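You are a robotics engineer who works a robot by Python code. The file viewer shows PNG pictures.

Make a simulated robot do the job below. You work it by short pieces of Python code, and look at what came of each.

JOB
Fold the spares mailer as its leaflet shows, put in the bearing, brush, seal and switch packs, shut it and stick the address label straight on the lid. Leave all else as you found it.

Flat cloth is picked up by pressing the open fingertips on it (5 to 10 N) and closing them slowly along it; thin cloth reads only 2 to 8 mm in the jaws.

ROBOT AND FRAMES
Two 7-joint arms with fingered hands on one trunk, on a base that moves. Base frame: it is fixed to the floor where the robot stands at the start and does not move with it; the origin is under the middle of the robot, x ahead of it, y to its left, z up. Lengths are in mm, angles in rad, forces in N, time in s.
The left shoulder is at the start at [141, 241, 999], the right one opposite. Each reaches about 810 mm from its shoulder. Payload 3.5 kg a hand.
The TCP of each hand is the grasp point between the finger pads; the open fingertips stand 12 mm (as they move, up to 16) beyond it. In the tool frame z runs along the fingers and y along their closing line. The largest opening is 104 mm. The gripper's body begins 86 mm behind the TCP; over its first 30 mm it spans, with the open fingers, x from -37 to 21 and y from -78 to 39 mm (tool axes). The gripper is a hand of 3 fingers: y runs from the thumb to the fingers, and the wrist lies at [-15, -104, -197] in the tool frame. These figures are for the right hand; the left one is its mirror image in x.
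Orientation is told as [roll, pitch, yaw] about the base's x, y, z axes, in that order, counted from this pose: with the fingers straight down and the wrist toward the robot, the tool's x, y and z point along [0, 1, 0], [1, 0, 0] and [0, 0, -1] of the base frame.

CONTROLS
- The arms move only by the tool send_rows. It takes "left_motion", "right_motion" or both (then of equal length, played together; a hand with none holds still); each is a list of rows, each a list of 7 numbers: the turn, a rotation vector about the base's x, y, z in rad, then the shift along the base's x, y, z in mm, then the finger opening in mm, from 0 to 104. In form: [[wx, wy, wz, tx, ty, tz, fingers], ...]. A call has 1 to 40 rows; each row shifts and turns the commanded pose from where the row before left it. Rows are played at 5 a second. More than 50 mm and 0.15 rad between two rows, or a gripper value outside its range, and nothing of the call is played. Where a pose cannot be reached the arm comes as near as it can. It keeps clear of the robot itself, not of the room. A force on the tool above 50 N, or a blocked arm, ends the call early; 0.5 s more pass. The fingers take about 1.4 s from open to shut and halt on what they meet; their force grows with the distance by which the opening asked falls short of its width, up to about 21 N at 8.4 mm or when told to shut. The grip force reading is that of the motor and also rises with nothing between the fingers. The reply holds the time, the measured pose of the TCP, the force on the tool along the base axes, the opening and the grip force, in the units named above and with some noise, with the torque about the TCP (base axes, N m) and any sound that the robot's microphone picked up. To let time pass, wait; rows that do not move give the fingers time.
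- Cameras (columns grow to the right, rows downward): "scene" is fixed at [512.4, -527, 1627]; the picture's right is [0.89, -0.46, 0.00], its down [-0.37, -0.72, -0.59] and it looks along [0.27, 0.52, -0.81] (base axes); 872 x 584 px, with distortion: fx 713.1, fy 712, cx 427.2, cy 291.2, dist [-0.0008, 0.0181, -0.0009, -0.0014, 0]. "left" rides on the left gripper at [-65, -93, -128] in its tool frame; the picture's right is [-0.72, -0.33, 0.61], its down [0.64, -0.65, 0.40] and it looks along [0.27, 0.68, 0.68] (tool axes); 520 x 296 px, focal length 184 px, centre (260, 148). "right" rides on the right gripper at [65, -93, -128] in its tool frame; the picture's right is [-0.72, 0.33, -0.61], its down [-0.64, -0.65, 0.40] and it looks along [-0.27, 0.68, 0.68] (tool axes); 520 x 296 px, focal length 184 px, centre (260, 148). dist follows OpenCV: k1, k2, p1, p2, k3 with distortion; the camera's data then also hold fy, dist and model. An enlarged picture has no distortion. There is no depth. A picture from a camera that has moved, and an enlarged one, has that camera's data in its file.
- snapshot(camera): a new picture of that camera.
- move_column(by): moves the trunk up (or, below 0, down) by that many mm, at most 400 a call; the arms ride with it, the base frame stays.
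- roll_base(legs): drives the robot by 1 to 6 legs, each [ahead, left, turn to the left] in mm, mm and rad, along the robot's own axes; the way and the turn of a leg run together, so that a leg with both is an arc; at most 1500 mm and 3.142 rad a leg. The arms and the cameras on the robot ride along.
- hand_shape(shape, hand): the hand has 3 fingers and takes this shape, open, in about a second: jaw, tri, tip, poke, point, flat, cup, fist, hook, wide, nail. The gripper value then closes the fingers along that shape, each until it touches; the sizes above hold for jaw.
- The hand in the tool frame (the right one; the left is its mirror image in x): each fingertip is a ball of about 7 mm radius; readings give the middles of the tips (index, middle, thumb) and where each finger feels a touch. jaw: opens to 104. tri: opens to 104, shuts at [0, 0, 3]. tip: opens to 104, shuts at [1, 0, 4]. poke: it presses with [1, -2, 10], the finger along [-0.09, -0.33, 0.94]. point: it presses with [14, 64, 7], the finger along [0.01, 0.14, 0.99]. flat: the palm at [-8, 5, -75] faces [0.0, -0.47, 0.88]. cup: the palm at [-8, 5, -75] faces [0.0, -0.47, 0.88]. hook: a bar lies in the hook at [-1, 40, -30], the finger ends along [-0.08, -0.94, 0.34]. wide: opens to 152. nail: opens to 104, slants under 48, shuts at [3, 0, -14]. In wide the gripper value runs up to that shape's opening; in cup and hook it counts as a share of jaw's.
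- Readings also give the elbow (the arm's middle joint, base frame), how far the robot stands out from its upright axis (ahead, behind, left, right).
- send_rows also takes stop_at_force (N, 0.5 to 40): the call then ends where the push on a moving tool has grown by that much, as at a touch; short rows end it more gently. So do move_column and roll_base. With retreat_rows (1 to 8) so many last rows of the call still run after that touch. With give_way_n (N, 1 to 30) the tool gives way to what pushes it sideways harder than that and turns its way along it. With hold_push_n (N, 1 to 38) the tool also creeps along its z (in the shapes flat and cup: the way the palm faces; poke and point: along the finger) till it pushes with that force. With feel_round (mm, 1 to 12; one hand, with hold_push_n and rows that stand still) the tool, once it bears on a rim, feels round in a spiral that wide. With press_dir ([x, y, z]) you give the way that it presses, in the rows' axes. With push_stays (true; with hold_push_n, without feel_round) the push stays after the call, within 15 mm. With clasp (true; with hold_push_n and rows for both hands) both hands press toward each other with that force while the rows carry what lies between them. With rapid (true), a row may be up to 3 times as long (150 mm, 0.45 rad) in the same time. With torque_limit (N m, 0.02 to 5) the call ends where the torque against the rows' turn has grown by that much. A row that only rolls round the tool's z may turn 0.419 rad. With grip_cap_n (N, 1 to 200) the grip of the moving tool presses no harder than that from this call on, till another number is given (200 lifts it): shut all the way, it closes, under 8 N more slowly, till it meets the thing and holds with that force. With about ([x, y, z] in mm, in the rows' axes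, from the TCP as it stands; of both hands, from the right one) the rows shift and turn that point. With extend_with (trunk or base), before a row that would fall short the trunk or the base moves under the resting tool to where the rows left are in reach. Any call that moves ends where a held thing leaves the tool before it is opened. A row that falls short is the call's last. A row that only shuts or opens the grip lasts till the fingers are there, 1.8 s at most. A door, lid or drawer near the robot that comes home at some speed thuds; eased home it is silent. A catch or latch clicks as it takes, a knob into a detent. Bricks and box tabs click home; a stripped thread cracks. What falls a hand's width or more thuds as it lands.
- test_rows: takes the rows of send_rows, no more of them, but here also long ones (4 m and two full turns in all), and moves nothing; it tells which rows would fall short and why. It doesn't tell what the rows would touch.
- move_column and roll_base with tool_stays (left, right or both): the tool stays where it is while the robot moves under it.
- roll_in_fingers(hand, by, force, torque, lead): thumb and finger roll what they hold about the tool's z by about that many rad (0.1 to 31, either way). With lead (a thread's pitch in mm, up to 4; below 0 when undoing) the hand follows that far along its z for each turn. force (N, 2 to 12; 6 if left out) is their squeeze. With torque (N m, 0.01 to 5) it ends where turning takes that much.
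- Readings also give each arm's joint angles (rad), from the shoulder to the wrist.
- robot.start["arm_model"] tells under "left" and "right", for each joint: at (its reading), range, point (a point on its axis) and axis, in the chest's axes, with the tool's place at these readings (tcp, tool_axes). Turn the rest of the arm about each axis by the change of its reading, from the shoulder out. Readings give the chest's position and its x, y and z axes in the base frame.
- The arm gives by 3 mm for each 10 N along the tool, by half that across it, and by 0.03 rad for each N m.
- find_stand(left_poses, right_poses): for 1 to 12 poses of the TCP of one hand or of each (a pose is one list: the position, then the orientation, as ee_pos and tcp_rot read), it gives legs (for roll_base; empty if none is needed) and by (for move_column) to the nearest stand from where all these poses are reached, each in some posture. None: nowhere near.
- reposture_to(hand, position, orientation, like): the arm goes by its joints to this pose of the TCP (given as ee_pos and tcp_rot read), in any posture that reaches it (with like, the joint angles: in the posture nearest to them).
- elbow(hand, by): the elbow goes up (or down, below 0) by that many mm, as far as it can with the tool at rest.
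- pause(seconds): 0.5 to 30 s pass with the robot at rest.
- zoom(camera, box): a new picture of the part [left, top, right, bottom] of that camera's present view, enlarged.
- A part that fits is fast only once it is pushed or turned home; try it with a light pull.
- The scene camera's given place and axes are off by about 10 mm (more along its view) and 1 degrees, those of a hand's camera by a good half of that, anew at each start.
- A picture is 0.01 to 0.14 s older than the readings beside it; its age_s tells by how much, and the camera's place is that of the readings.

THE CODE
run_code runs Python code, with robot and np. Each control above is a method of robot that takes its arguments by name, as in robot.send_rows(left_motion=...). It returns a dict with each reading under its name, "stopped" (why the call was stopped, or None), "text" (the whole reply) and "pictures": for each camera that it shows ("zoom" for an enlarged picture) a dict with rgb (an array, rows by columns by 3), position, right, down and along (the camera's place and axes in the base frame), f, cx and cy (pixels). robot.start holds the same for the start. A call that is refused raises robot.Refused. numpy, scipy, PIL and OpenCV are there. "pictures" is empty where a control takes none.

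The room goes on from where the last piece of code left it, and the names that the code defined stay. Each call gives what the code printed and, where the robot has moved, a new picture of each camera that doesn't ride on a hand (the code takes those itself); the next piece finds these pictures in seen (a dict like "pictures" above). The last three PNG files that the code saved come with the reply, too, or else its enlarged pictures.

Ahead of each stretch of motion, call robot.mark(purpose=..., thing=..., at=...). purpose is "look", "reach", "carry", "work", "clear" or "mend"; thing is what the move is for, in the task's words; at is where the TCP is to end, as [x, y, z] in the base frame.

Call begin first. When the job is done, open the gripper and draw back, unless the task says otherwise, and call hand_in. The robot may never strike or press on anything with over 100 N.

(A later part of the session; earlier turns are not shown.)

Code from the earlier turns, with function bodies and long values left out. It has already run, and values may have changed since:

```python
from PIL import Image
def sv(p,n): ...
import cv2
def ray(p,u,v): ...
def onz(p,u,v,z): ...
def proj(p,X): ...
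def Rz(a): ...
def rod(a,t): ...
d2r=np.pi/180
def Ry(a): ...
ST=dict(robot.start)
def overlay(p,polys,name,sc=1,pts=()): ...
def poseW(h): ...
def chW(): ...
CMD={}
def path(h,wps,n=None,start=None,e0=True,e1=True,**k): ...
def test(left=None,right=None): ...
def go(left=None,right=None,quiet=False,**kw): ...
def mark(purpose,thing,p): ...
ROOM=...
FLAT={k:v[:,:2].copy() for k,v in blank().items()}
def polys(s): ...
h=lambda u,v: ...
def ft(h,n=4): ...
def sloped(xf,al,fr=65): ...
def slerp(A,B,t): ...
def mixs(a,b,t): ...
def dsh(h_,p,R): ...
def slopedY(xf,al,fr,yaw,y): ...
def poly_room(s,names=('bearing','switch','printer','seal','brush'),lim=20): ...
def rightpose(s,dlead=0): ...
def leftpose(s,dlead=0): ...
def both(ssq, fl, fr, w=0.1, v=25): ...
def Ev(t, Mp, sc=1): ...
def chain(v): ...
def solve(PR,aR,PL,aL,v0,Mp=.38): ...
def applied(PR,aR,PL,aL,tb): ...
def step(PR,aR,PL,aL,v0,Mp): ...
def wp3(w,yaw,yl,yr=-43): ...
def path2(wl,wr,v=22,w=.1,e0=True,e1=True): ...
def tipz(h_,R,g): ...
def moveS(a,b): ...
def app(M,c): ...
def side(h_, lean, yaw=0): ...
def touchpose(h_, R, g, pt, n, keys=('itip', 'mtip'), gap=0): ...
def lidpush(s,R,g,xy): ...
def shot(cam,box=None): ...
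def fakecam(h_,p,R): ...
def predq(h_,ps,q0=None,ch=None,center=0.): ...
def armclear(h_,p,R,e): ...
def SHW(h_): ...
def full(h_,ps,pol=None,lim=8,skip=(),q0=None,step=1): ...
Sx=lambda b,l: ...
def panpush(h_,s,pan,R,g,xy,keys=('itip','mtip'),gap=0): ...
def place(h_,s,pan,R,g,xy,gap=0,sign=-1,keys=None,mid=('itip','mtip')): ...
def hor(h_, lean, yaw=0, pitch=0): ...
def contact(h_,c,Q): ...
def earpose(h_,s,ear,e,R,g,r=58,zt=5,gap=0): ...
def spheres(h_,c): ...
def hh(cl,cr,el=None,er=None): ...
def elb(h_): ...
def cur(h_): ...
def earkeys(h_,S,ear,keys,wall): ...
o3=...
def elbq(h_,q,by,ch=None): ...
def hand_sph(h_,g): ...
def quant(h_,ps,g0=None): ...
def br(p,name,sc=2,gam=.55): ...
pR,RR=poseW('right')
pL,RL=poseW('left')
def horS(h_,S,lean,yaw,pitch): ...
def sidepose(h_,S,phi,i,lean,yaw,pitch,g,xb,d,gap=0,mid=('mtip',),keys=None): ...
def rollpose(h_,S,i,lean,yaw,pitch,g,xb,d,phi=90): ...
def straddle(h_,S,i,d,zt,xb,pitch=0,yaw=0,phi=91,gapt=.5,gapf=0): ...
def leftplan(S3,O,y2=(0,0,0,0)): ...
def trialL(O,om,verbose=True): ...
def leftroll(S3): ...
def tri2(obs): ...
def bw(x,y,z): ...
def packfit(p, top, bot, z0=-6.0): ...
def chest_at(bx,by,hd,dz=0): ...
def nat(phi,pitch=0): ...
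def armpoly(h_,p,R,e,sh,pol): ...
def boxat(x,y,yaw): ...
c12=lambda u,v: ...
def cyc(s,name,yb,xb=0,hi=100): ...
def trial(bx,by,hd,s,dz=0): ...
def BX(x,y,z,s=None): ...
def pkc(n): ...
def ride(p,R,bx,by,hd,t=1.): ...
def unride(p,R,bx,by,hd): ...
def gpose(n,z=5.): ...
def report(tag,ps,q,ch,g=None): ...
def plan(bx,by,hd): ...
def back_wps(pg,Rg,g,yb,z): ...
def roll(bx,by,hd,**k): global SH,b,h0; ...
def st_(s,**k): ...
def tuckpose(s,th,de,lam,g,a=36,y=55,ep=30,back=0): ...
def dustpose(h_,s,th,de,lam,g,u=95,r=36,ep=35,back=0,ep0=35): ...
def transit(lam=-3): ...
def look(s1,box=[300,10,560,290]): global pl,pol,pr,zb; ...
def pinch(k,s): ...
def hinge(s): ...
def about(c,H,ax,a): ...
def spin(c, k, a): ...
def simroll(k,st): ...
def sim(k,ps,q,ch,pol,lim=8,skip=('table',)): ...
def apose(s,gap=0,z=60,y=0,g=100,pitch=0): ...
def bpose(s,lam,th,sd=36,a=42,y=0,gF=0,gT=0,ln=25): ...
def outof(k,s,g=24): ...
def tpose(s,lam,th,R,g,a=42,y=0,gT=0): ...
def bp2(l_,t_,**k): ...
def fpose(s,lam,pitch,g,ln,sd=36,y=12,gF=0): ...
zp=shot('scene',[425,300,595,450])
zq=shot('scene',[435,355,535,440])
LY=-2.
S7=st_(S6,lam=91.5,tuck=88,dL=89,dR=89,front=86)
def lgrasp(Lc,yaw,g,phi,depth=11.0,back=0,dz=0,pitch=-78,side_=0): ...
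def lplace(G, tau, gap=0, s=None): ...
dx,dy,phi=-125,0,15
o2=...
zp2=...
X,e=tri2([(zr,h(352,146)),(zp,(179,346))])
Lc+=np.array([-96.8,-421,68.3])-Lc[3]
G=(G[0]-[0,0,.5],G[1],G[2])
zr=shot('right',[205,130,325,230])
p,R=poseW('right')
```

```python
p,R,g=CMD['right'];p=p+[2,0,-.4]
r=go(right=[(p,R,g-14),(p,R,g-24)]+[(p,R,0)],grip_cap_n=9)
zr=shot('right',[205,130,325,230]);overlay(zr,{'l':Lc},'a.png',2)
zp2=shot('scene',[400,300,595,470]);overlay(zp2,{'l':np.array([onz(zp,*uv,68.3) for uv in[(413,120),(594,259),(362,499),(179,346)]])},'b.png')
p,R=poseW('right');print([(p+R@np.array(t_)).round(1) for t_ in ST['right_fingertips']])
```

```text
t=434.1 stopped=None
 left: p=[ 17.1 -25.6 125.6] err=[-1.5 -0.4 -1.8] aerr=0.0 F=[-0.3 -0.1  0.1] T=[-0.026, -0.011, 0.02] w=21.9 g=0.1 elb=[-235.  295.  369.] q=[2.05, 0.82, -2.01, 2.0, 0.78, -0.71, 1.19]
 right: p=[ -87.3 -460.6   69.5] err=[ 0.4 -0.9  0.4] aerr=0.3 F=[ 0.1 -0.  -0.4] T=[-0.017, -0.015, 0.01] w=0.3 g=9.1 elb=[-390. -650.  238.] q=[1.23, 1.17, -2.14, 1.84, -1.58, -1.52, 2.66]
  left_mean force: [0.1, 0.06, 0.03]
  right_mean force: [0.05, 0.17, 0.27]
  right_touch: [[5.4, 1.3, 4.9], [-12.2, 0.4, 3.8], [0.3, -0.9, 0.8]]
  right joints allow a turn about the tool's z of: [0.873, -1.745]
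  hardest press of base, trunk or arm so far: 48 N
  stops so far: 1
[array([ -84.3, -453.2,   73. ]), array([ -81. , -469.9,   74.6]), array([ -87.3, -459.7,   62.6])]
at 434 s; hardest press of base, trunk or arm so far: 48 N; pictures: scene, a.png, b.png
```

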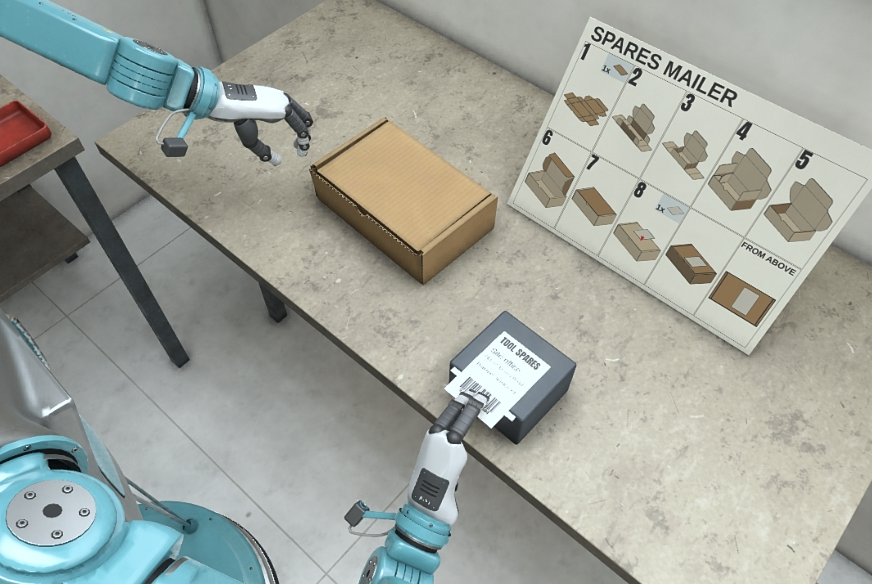

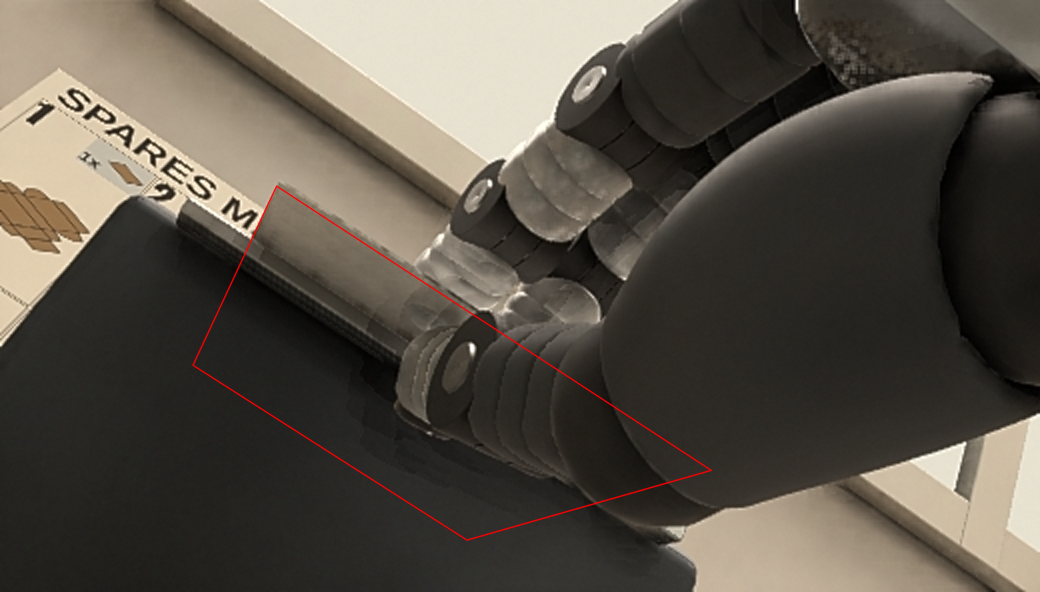

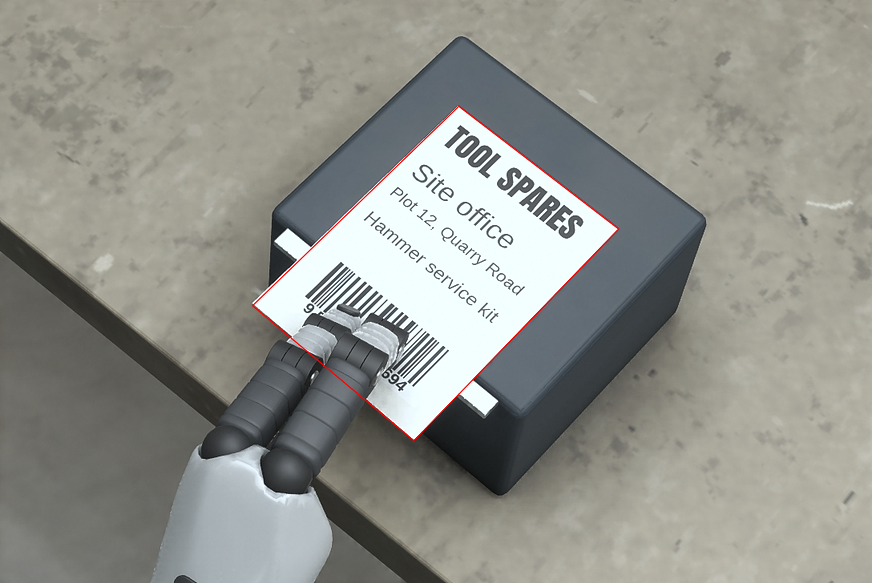

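```python
G=(*poseW('right'),0.);p,R,g=CMD['right']
mark('carry','address label',lplace(G,13)[0])
ps=path('right',[(p+[-1,0,14],R,0,5),(p+[-2,4,56],R,0,10)])
r=go(right=ps,stop_at_force=7)
pr=shot('right');br(pr,'r.png',2,.8)
zp2=shot('scene',[390,280,595,470]);d=poseW('right')[0]-G[0];overlay(zp2,{'l':np.array([onz(zp,*uv,68.3) for uv in[(413,120),(594,259),(362,499),(179,346)]])+d},'b.png')
```

```text
t=436.9 stopped=None
 left: p=[ 17.2 -25.6 125.5] err=[-1.4 -0.4 -1.9] aerr=0.0 F=[ 0.4  0.4 -0.2] T=[-0.011, 0.026, 0.0] w=21.9 g=0.1 elb=[-235.  295.  369.] q=[2.05, 0.82, -2.01, 2.0, 0.78, -0.71, 1.19]
 right: p=[ -89.2 -454.7  125.4] err=[0.5 1.  0.3] aerr=0.3 F=[ 0.7 -0.8 -0.3] T=[0.004, 0.009, 0.02] w=0.3 g=9.1 elb=[-420. -670.  265.] q=[1.32, 1.32, -2.09, 2.04, -1.57, -1.38, 2.59]
  right_touch: [[4.8, -0.5, 3.1], [-11.2, -0.2, 2.9], [-0.4, -0.4, 2.1]]
  right joints allow a turn about the tool's z of: [1.92, -1.571]
  hardest press of base, trunk or arm so far: 48 N
  stops so far: 1
at 437 s; hardest press of base, trunk or arm so far: 48 N; pictures: scene, r.png, b.png
```

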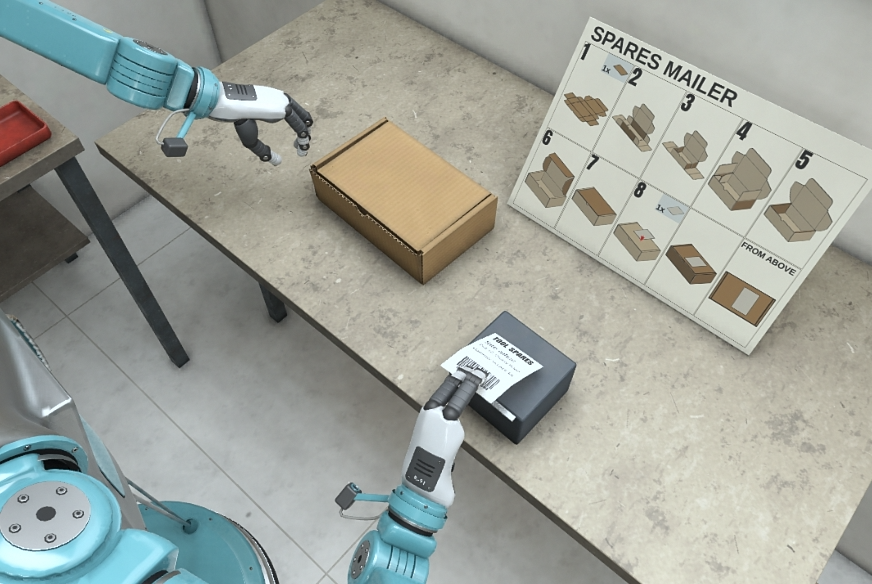

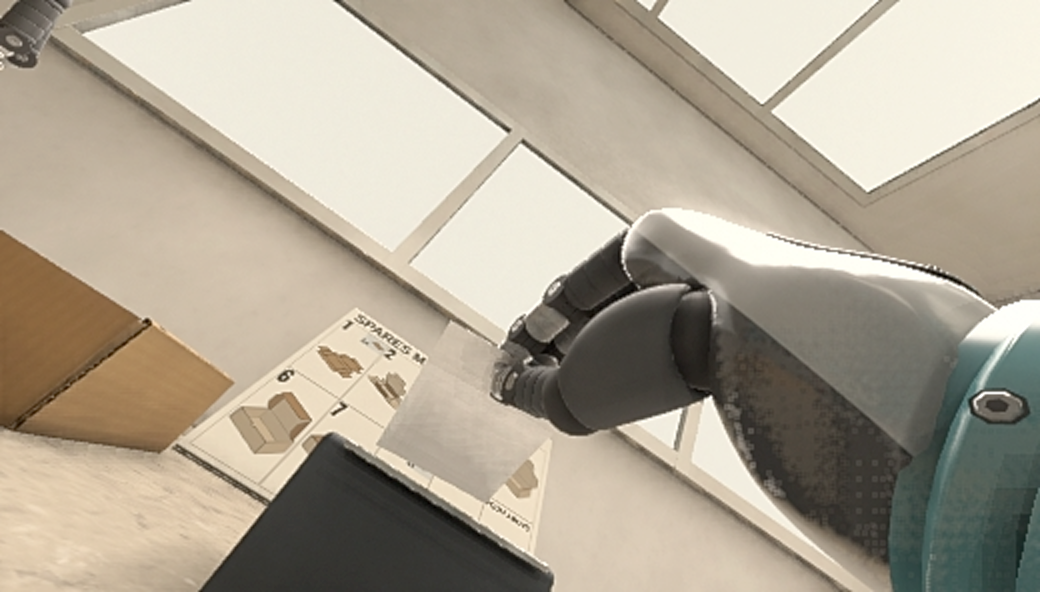

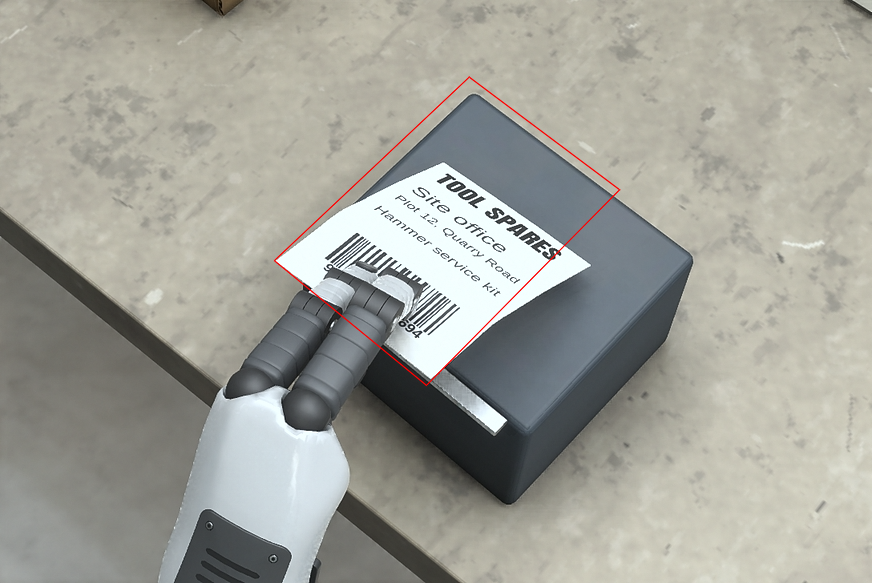

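```python
zr=shot('right',[175,150,300,260]);br(zr,'a.png',2,.7)
zs2=shot('scene',[430,322,555,412]);sv(zs2,'b.png')
zb=shot('scene',[295,108,515,292]);sv(zb,'c.png')
for n_,a_,b_ in(('FL',(443,163),(378,445)),('FR',(591,266),(486,503)),('NL',(275,261),(449,321))): print(n_,tri2([(zp2,a_),(pr,h(*b_))]))
```

```text
FL (array([   0.9, -420. ,   78.2]), [0.7, 0.7])
FR (array([   0.2, -494. ,   82.3]), [0.5, 0.5])
NL (array([ -99. , -414.8,  124.2]), [0.9, 0.9])
at 437 s; hardest press of base, trunk or arm so far: 48 N; pictures: a.png, b.png, c.png
```

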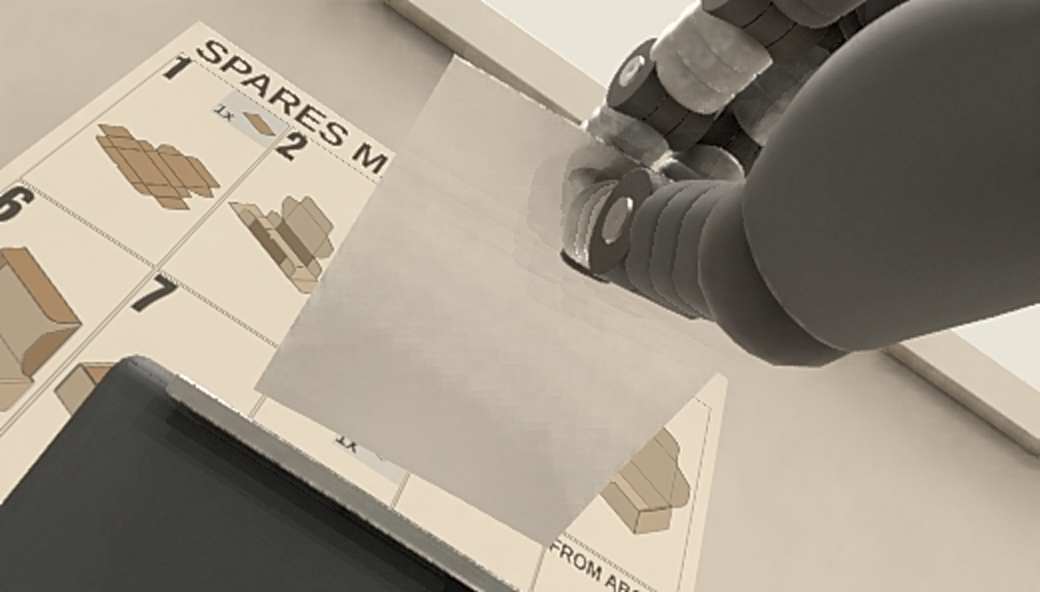

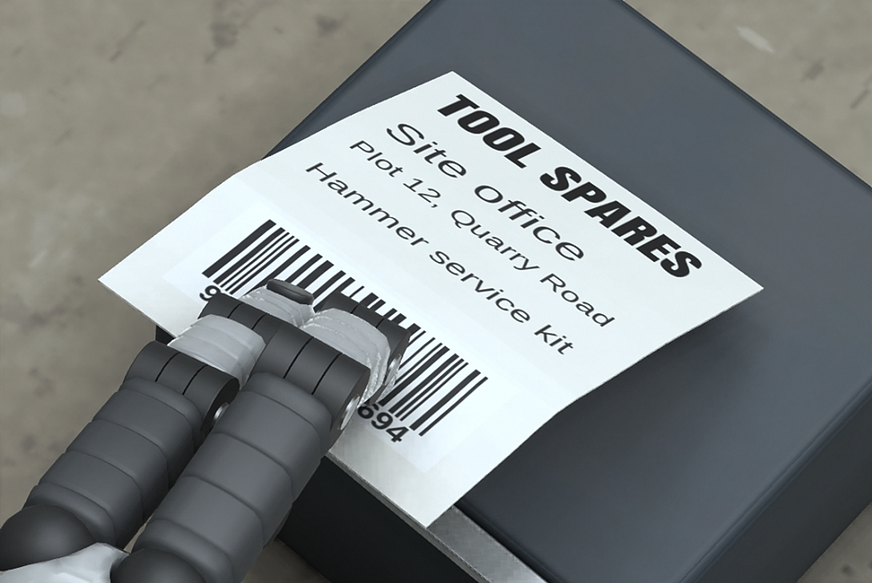

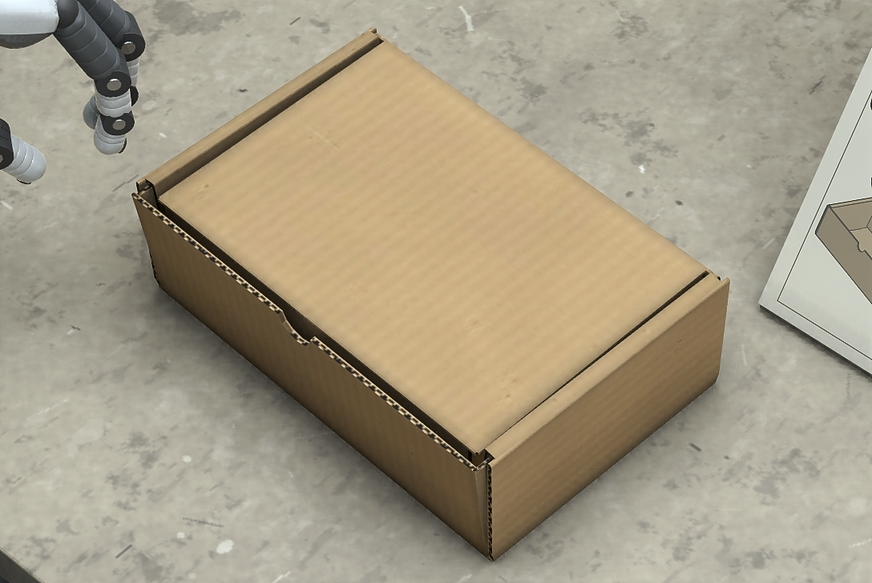

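```python
ps=shot('scene');Image.fromarray(ps['rgb']).resize((1744,1168),Image.LANCZOS).save('a.png')
zb=shot('scene',[295,108,515,292]);Image.fromarray(zb['rgb']).save('b.png')
pr=shot('right');pl=shot('left')
im=np.vstack([cv2.resize(np.ascontiguousarray(p['rgb']),None,fx=2,fy=2,interpolation=cv2.INTER_CUBIC) for p in (pl,pr)]);Image.fromarray(im).save('c.png')
print(zb['rgb'].shape)
print(FLAT['lid'])
```

```text
(583, 872, 3)
[[ 148. -109.]
 [ 297. -109.]
 [ 297.  109.]
 [ 148.  109.]]
at 437 s; hardest press of base, trunk or arm so far: 48 N; pictures: a.png, b.png, c.png
```

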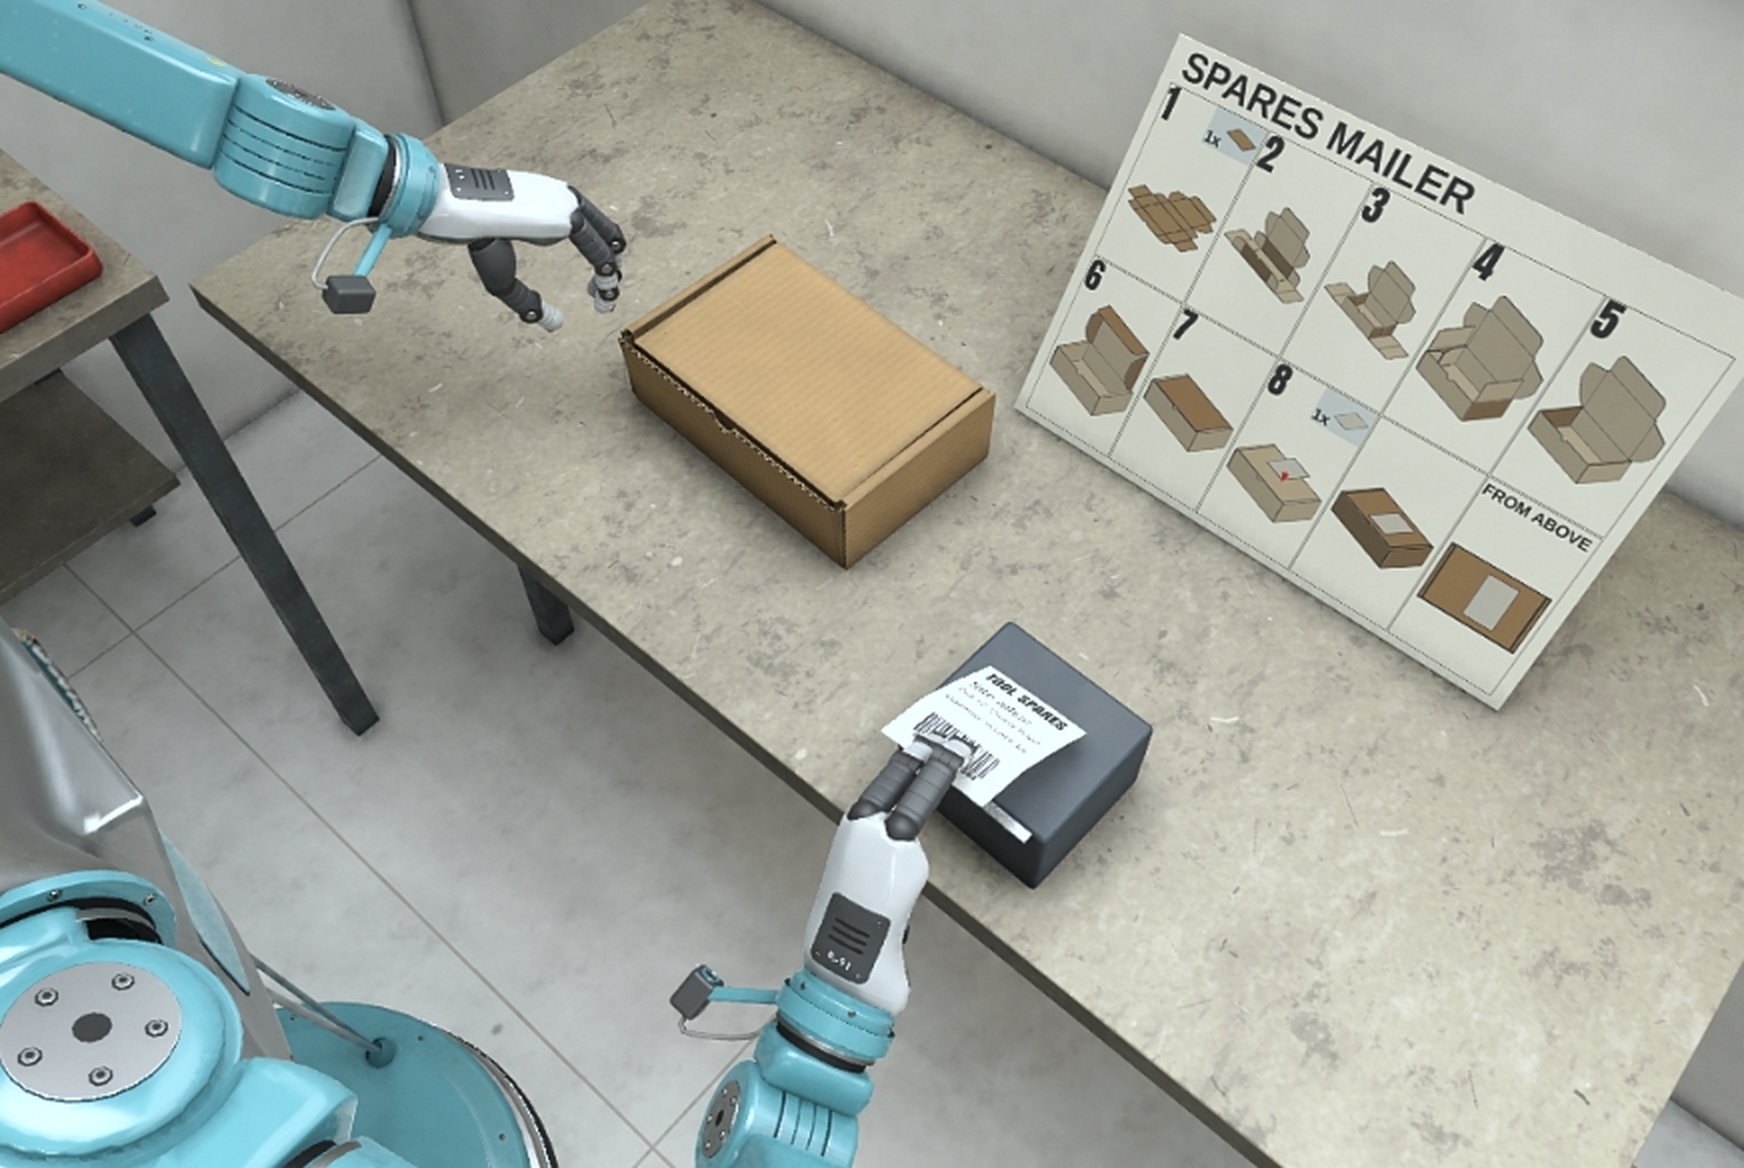

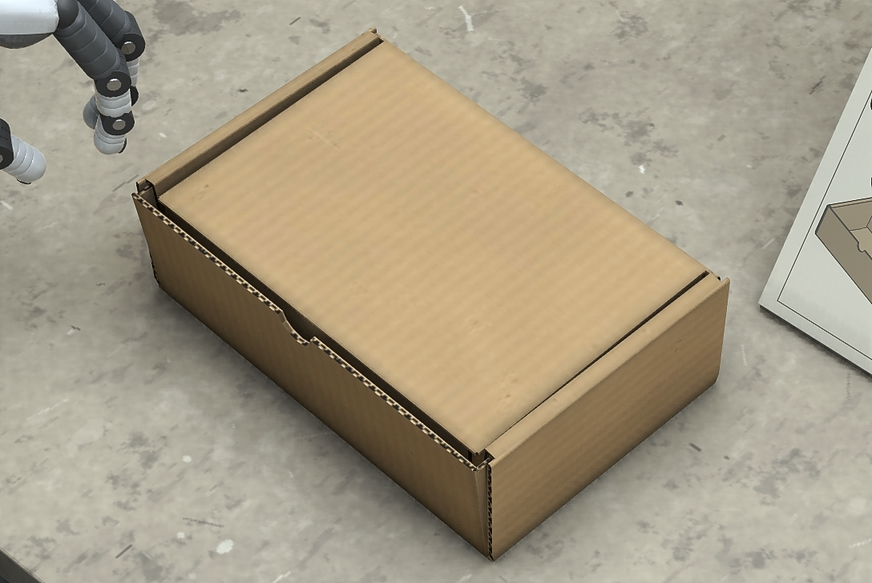

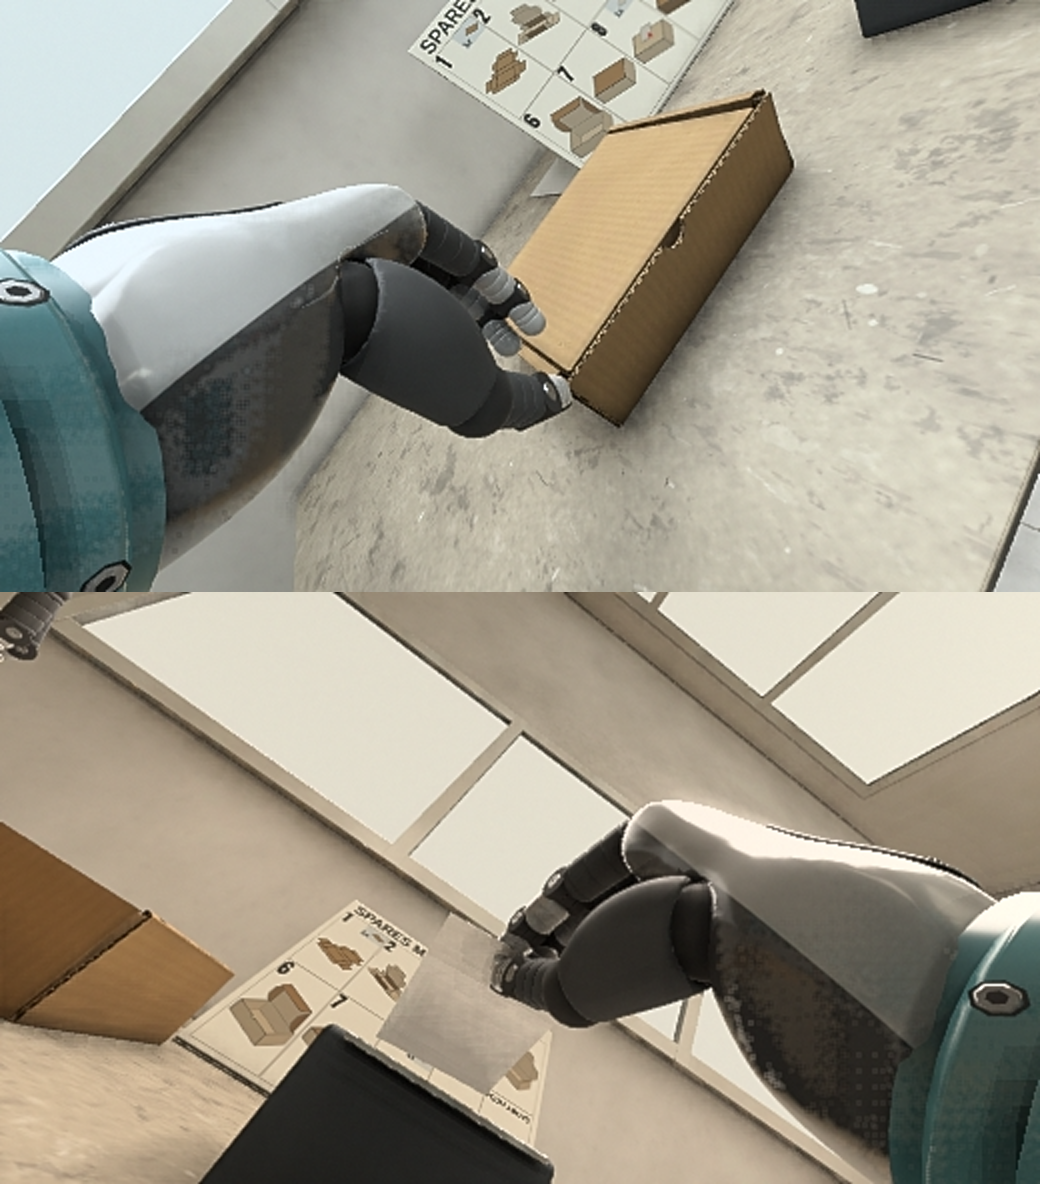

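```python
z1=shot('scene',[310,110,400,190]);z2=shot('scene',[400,180,510,290]);z3=shot('scene',[430,320,560,420])
for p,n in((z1,'a.png'),(z2,'b.png'),(z3,'c.png')):
    Image.fromarray(p['rgb']).save(n);print(p['rgb'].shape)
for nm,uv,z in(('BL',(384,40),68),('BR',(708,269),68),('FR',(481,450),65),('FL',(160,197),65),('wBR',(728,281),70),('wFR',(492,462),70),('wFL',(137,184),70),('wBL',(372,30),70),('bFR',(492,559),-6),('bBR',(717,383),-6),('bFL',(158,287),-6)):
    print(nm,onz(zb,*uv,z).round(1))
print(polys(S7)['lid'].round(1))
```

```text
(583, 872, 3)
(583, 872, 3)
(583, 872, 3)
BL [207.4 -40.6  68. ]
BR [ 193.  -260.9   68. ]
FR [  45.3 -251.5   65. ]
FL [ 58.7 -33.1  65. ]
wBR [ 191.6 -273.6   70. ]
wFR [  40.6 -262.2   70. ]
wFL [ 54.4 -22.7  70. ]
wBL [207.2 -32.6  70. ]
bFR [  42.  -260.1   -6. ]
bBR [ 193.9 -272.4   -6. ]
bFL [ 56.7 -20.4  -6. ]
[[ 195.6 -260.2   66.9]
 [  46.9 -253.    63. ]
 [  57.5  -35.3   63. ]
 [ 206.2  -42.5   66.9]]
at 437 s; hardest press of base, trunk or arm so far: 48 N; pictures: a.png, b.png, c.png
```

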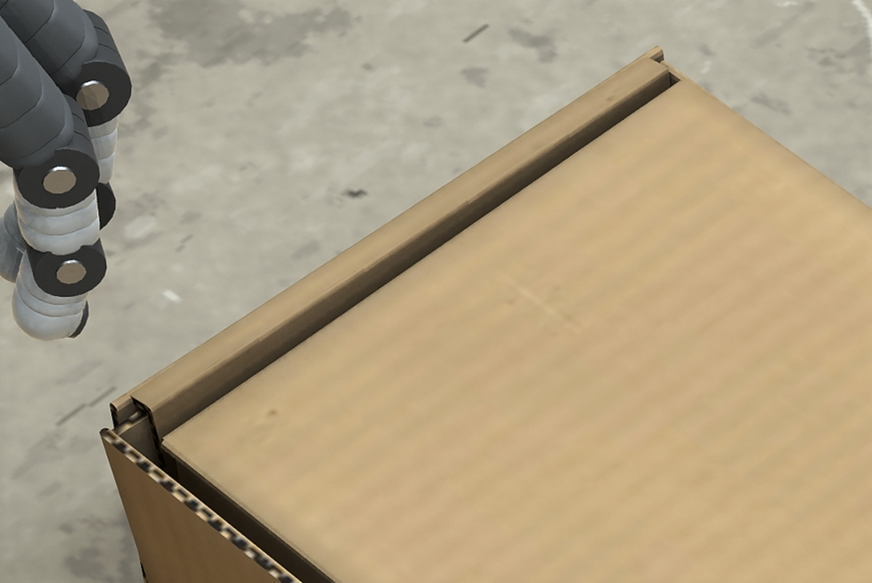

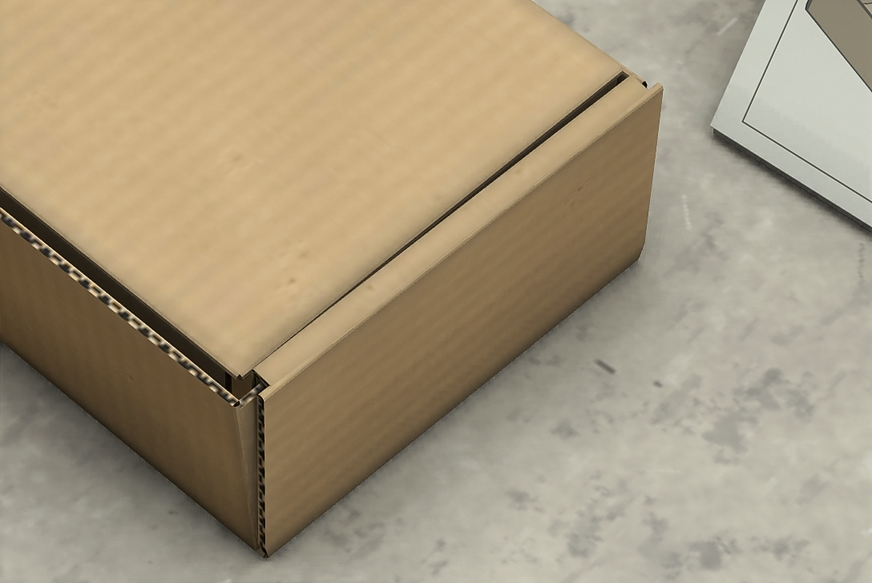

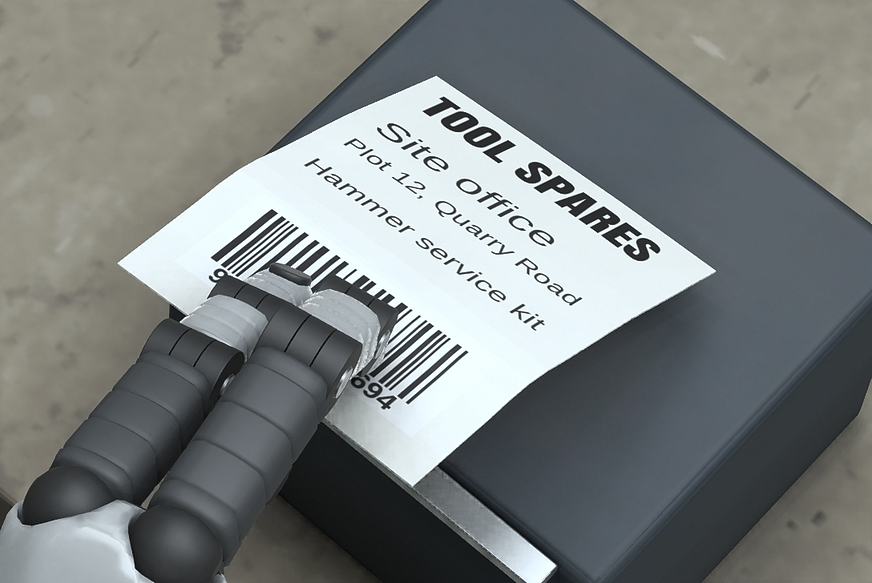

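```python
from scipy.optimize import least_squares, minimize
zr2=shot('right',[170,140,300,260]);Image.fromarray(zr2['rgb']).save('a.png')
ang=lambda a,b:np.degrees(np.arctan2(*(b-a)[[1,0]]))
NL,NR=onz(z3,118,265,124),onz(z3,413,487,124);FL,FR=onz(z3,436,76,80),onz(z3,716,271,80)
print(NL,NR,FL,FR,ang(NR,NL)-90,ang(FR,FL)-90,ang(NL,FL),ang(NR,FR),np.linalg.norm(NL-NR),np.linalg.norm(FL-FR))
print(cur('right'),cur('left'))
print({k:[(np.round(c).tolist(),r) for c,r in v] for k,v in hand_sph('right',0).items()})
print(ROOM)
```

```text
[ -99.1 -414.4  124. ] [ -98.3 -488.2  124. ] [   0.3 -419.9   80. ] [   1.4 -493.7   80. ] 0.5852480449197941 0.874837027226647 -3.2050056163841187 -3.1454774350893775 73.86452700211144 73.78615622010356
(array([ -89.2, -454.7,  125.4]), array([[-0.2,  0.2,  1. ],
       [ 1. ,  0. ,  0.2],
       [-0. ,  1. , -0.2]]), 0.3) (array([ 17.2, -25.6, 125.5]), array([[ 0.5,  0.9,  0.2],
       [ 0.9, -0.5, -0.1],
       [ 0. ,  0.2, -1. ]]), 21.9)
{'itip': [([6.0, 7.0, 4.0], 7.5)], 'mtip': [([-11.0, 7.0, 4.0], 7.5)], 'ttip': [([0.0, -8.0, 3.0], 8)], 'index': [([7.0, 12.0, -10.0], np.float64(8.0)), ([8.0, 16.0, -21.0], np.float64(8.5)), ([9.0, 20.0, -32.0], np.float64(9.0)), ([9.0, 20.0, -32.0], np.float64(9.0)), ([10.0, 22.0, -44.0], np.float64(9.25)), ([10.0, 25.0, -55.0], np.float64(9.5)), ([11.0, 28.0, -66.0], np.float64(9.75)), ([12.0, 30.0, -78.0], np.float64(10.0))], 'middle': [([-10.0, 20.0, -2.0], 8.0), ([-11.0, 17.0, -9.0], np.float64(8.0)), ([-12.0, 24.0, -20.0], np.float64(8.5)), ([-13.0, 31.0, -30.0], np.float64(9.0)), ([-13.0, 31.0, -30.0], np.float64(9.0)), ([-14.0, 30.0, -42.0], np.float64(9.25)), ([-14.0, 28.0, -55.0], np.float64(9.5)), ([-15.0, 27.0, -68.0], np.float64(9.75)), ([-16.0, 26.0, -80.0], np.float64(10.0))], 'thumb':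 [([0.0, -14.0, -14.0], np.float64(9.0)), ([0.0, -19.0, -30.0], np.float64(10.5)), ([0.0, -24.0, -46.0], np.float64(12.0)), ([0.0, -24.0, -46.0], np.float64(14.0)), ([0.0, -26.0, -59.0], np.float64(14.666666666666668)), ([0.0, -28.0, -72.0], np.float64(15.333333333333332)), ([0.0, -30.0, -85.0], np.float64(16.0))], 'palm': [([-10.0, 18.0, -84.0], np.float64(18.0)), ([-12.0, 2.0, -92.0], np.float64(19.5)), ([-14.0, -15.0, -101.0], np.float64(21.0)), ([-16.0, -32.0, -110.0], np.float64(22.5)), ([-18.0, -48.0, -118.0], np.float64(24.0)), ([6.0, 18.0, -84.0], np.float64(18.0)), ([4.0, 2.0, -92.0], np.float64(19.5)), ([2.0, -15.0, -101.0], np.float64(21.0)), ([0.0, -32.0, -110.0], np.float64(22.5)), ([-2.0, -48.0, -118.0], np.float64(24.0))], 'flange': [([-15.0, -64.0, -143.0], 42)], 'wrist': [([-15.0, -104.0, -197.0], 55)], 'cam': [([65.0, -97.0, -134.0], 22)]}
{'table': ([-107, -1300, -35], [505, 355, -6]), 'sidetable': ([-900, 345, -20], [-125, 900, 27]), 'tray': ([-420, 362, 20], [-152, 620, 58]), 'printer': ([-73, -523, -6], [45, -400, 68]), 'wall': ([509, -1300, -3], [700, 900, 1500]), 'leaflet': ([250, -700, -6], [420, -259, 60]), 'leaflet2': ([290, -700, 60], [420, -259, 150]), 'leaflet3': ([340, -700, 150], [420, -259, 260])}
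at 437 s; hardest press of base, trunk or arm so far: 48 N; pictures: a.png
```

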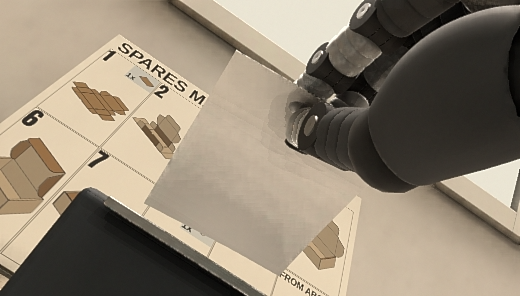

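```python
LW,LL=75.4,114.
def labpts(v,ss=(0,38,76,114)):
    # v: x,y,z of near-edge middle, yaw, pitch(down), roll, a1, a2
    R=Rz(v[3]*d2r)@Ry(v[4]*d2r)@rod(np.array([1.,0,0]),v[5]*d2r);P=[np.zeros(3)];a=0
    for d,da in zip(np.diff(ss),(0,v[6],v[7])):
        a+=da*d2r;P.append(P[-1]+d*np.array([np.cos(a),0,-np.sin(a)]))
    o={}
    for n,p in zip(('N','H','K','F'),P):
        o[n+'L']=v[:3]+R@(p+[0,LW/2,0]);o[n+'R']=v[:3]+R@(p-[0,LW/2,0])
    return o
def labfit(obs,v0,extra=None):
    def f(v):
        o=labpts(v);r=[]
        for p,n,uv,w in obs:
            oo,d=ray(p,*uv);r+=list(w*np.cross(o[n]-oo,d))
        r.append((v[7]-7)/6)
        if extra: r+=list(extra(v,o))
        return np.array(r)
    so=least_squares(f,v0);print(so.x.round(1),np.linalg.norm(f(so.x)[:3*len(obs)].reshape(-1,3),axis=1).round(1));return so.x
obsS=[(z3,'NL',(118,265),1),(z3,'NR',(413,487),1),(z3,'FL',(436,76),1),(z3,'FR',(716,271),1),(z3,'HL',(245,165),.3),(z3,'HR',(535,379),.3)]
obsR=[(zr2,'FL',(146,204),.5),(zr2,'FR',(306,278),.5),(zr2,'NL',(236,51),.5)]
v0=np.array([-99,-451,124,-2,0,0,28,7.])
va=labfit(obsS+obsR,v0);vb=labfit(obsS,v0,lambda v,o:[(v[2]-124.5)/1])
print({k:x.round(1).tolist() for k,x in labpts(va).items()})
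print(cur('right')[1].round(3), nat(13,-78).round(3))
```

```text
[-101.  -452.6  128.5   -1.7    2.7   -4.8   28.4    8. ] [0.4 0.4 1.3 1.2 0.9 1.  1.3 4.2 1. ]
[ -98.9 -451.4  124.5   -1.6   11.3   -3.5   17.2    7. ] [0.1 0.1 0.  0.  0.2 0.1]
{'NL': [-100.1, -415.0, 125.3], 'NR': [-102.0, -490.1, 131.7], 'HL': [-62.1, -416.1, 123.5], 'HR': [-64.0, -491.2, 129.9], 'KL': [-29.7, -418.6, 104.0], 'KR': [-31.6, -493.7, 110.3], 'FL': [-0.2, -421.3, 80.1], 'FR': [-2.1, -496.4, 86.4]}
[[-0.2  0.2  1. ]
 [ 1.   0.   0.2]
 [-0.   1.  -0.2]] [[-0.2  0.2  1. ]
 [ 1.   0.   0.2]
 [ 0.   1.  -0.2]]
at 437 s; hardest press of base, trunk or arm so far: 48 N; pictures: none, as the robot has not moved
```

```python
S8=dict(S7);S8['yaw']=-3.6;S8['y']=-147.;pol=polys(S8)
Rx_=lambda a:rod(np.array([1.,0,0]),a)
pn,Rn,_=cur('right');Rlab=Rz(-1.6*d2r)@Ry(11.4*d2r)@Rx_(-3.3*d2r)
Rrel=Rlab.T@Rn;off=Rlab.T@(pn-np.array([-98.9,-451.4,124.5]));print('TCP in label frame',off.round(1))
KH=8250.
def shape(th,hN):
    # near edge hN above the lid, near plate pitched th down; returns plate slopes and the x-extent
    t=th*d2r;h1=hN-38*np.sin(t)
    E=lambda a:.5*KH*((a[0]-t)**2+(a[1]-a[0])**2)-38*(38*1.5*np.sin(a[0])+19*np.sin(a[1]))
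    c=[{'type':'ineq','fun':lambda a:h1-38*np.sin(a[0])},{'type':'ineq','fun':lambda a:h1-38*np.sin(a[0])-38*np.sin(a[1])}]
    a=minimize(lambda a:E(a)/1e3,[.1,.1],constraints=c,method='SLSQP').x
    return np.degrees(a),38*(np.cos(t)+np.cos(a).sum()),h1-38*np.sin(a).sum()
ZL=67.
def rpose(th,hN,dx=0,dy=0,dyaw=0,g=0):
    a,ex,hf=shape(th,hN);Rl=Rz((S8['yaw']+dyaw)*d2r)@Ry(th*d2r)
    N=BX(57+dx,-19+dy,ZL+hN,S8)-ex*Rz((S8['yaw']+dyaw)*d2r)[:,0]
    return (N+Rl@off,Rl@Rrel,g)
for th,hN in((13,62),(14,50),(18,42),(23,34),(28,27)):
    print(th,hN,shape(th,hN),rpose(th,hN)[0].round(1))
HOV=rpose(13,62)
Rm=slerp(Rn,HOV[1],.5)
pR=path('right',[(np.array([-80,-435,146.]),slerp(Rn,HOV[1],.1),0),(np.array([0,-290,158.]),Rm,0),(HOV[0]+[-14,-18,17],HOV[1],0),HOV],v=22)
def lpress(u,v,phi,pitch,g,hz,tip='thumb'):
    R=nat(phi,pitch);c=np.array([0,-8-g/2,3.]) if tip=='thumb' else np.array([0,0,3.5])
    return (BX(u,-19+v,ZL+u*.026-.6+8+hz,S8)-R@c,R,g)
LH=lpress(22,62,-30,-18,0,50);TK=lpress(38,0,-30,-18,0,0)
pL=path('left',[LH],n=len(pR))
oR=sim('right',pR,None,chW(),pol);oL=sim('left',pL,None,chW(),pol)
print(min(hh(a,b,x[1],y[1]) for a,b,x,y in zip(pL,pR,oL,oR)))
lay=path('right',[rpose(14,50),rpose(18,42),rpose(23,34),rpose(28,27)],start=HOV,v=5)
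o2=sim('right',lay,oR[-1][0],chW(),pol);tk=path('left',[lpress(36,8,-30,-18,0,25),TK],start=LH,n=len(lay));o3=sim('left',tk,oL[-1][0],chW(),pol)
print(min(hh(a,b,x[1],y[1]) for a,b,x,y in zip(tk,lay,o3,o2)))
print(test(left=pL+tk,right=pR+lay));print(len(pR),len(lay))
```

```text
TCP in label frame [ 9.4 -3.2  2.6]
13 62 (array([30.1, 34.3]), np.float64(101.28063505023113), np.float64(12.957639302377316)) [  90.2 -166.9  129.5]
14 50 (array([30.6, 34.4]), np.float64(100.93516009276757), np.float64(1.3771206397450442e-07)) [  90.6 -167.   117.3]
18 42 (array([24.2, 22.7]), np.float64(105.85046836416595), np.float64(3.5070826243099873e-09)) [  85.7 -166.7  108.6]
23 34 (array([18.3, 11. ]), np.float64(108.3691086872427), np.float64(8.03438026153458e-06)) [  83.1 -166.5   99.7]
28 27 (array([13.2,  0.7]), np.float64(108.54646702260527), np.float64(1.4541223514186186e-07)) [  82.8 -166.5   91.9]
Traceback (most recent call last):
  File "code242", line 22, in <module>
    pR=path('right',[(np.array([-80,-435,146.]),slerp(Rn,HOV[1],.1),0),(np.array([0,-290,158.]),Rm,0),(HOV[0]+[-14,-18,17],HOV[1],0),HOV],v=22)
  File "code23", line 35, in path
    def path(h,wps,n=None,start=None,e0=True,e1=True,**k): return sample(dense([(start or CMD[h])[:3]]+list(wps),**k),n,e0,e1)
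                                                                         ~~~~~^^^^^^^^^^^^^^^^^^^^^^^^^^^^^^^^^^^^^^^
  File "code23", line 13, in dense
    dt=[max(np.linalg.norm(Pn[i+1]-Pn[i])/vs[i],ang(wps[i][1],wps[i+1][1])/w,abs(G[i+1]-G[i])/14,.3) for i in range(len(wps)-1)]
        ~~~^^^^^^^^^^^^^^^^^^^^^^^^^^^^^^^^^^^^^^^^^^^^^^^^^^^^^^^^^^^^^^^^^^^^^^^^^^^^^^^^^^^^^^^^^
ValueError: The truth value of an array with more than one element is ambiguous. Use a.any() or a.all()
at 437 s; hardest press of base, trunk or arm so far: 48 N; pictures: none, as the robot has not moved
```

```python
def ang(A,B): return float(np.arccos(np.clip((np.trace(A.T@B)-1)/2,-1,1)))
import types
mine={'ps','z1','z2','z3','off','shape','lay','tk','NL','NR','FL','FR','LW','LL','va','vb','v0','KH','ZL','HOV','Rm','LH','TK','pn','Rn','Rlab','Rrel','f','p','n','im','nm','uv','z','th','hN','obsS','obsR','rpose','lpress','pR','pL','oR','oL','o2','o3'}
def names(c):
    s=set(c.co_names)
    for k in c.co_consts:
        if isinstance(k,types.CodeType): s|=names(k)
    return s
for k_,v_ in list(globals().items()):
    if isinstance(v_,types.FunctionType) and v_.__code__.co_filename.startswith('code') and names(v_.__code__)&mine: print(k_,names(v_.__code__)&mine)
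Rm=slerp(Rn,HOV[1],.5)
pR=path('right',[(np.array([-80,-435,146.]),slerp(Rn,HOV[1],.1),0),(np.array([0,-290,158.]),Rm,0),(HOV[0]+[-14,-18,17],HOV[1],0),HOV],v=22)
def lpress(u,v,phi,pitch,g,hz,tip='thumb'):
    R=nat(phi,pitch);c=np.array([0,-8-g/2,3.]) if tip=='thumb' else np.array([0,0,3.5])
    return (BX(u,-19+v,ZL+u*.026-.6+8+hz,S8)-R@c,R,g)
LH=lpress(22,62,-30,-18,0,50);TK=lpress(38,0,-30,-18,0,0)
pL=path('left',[LH],n=len(pR))
oR=sim('right',pR,None,chW(),pol);oL=sim('left',pL,None,chW(),pol)
print(min(hh(a,b,x[1],y[1]) for a,b,x,y in zip(pL,pR,oL,oR)))
lay=path('right',[rpose(14,50),rpose(18,42),rpose(23,34),rpose(28,27)],start=HOV,v=5)
o2=sim('right',lay,oR[-1][0],chW(),pol);tk=path('left',[lpress(36,8,-30,-18,0,25),TK],start=LH,n=len(lay));o3=sim('left',tk,oL[-1][0],chW(),pol)
print(min(hh(a,b,x[1],y[1]) for a,b,x,y in zip(tk,lay,o3,o2)))
print(test(left=pL+tk,right=pR+lay));print(len(pR),len(lay))
```

```text
topview {'shape'}
planeview {'shape'}
hh {'shape'}
labpts {'LW'}
shape {'KH'}
rpose {'Rrel', 'ZL', 'shape', 'off'}
right 18 dsh 330 476 margin 0.38 q6max -1.34 end [1.3, 0.3, -1.8, 1.4, -1.0, -1.3, 2.2] [-227.0, -447.0, 186.0]
left 18 dsh 369 507 margin 0.53 q6max -0.41 end [2.0, 0.3, -2.0, 1.2, 1.2, -0.4, 0.8] [-173.0, 166.0, 363.0]
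(57, 'cam', 'index')
right 10 dsh 454 480 margin 0.67 q6max -1.25 end [1.3, 0.3, -1.8, 1.6, -0.8, -1.3, 2.1] [-230.0, -459.0, 187.0]
left 10 dsh 510 543 margin 0.51 q6max -0.37 end [1.8, 0.1, -2.0, 0.9, 1.2, -0.4, 0.8] [-164.0, 97.0, 321.0]
     8 [ 168. -171.   86.] 0 [(6, 'ttip', 'lid')]
     9 [ 169. -172.   81.] 0 [(0, 'ttip', 'lid'), (4, 'mtip', 'lid'), (5, 'itip', 'lid')]
(-6, 'cam', 'index')
every row is in reach
left fingertips at the last pose, as now bent (base frame): [[876.0, 129.0, 869.0], [878.0, 146.0, 869.0], [841.0, 141.0, 859.0]]
right fingertips at the last pose, as now bent (base frame): [[781.0, 119.0, 883.0], [789.0, 105.0, 882.0], [777.0, 112.0, 873.0]]
18 10
at 437 s; hardest press of base, trunk or arm so far: 48 N; pictures: scene
```

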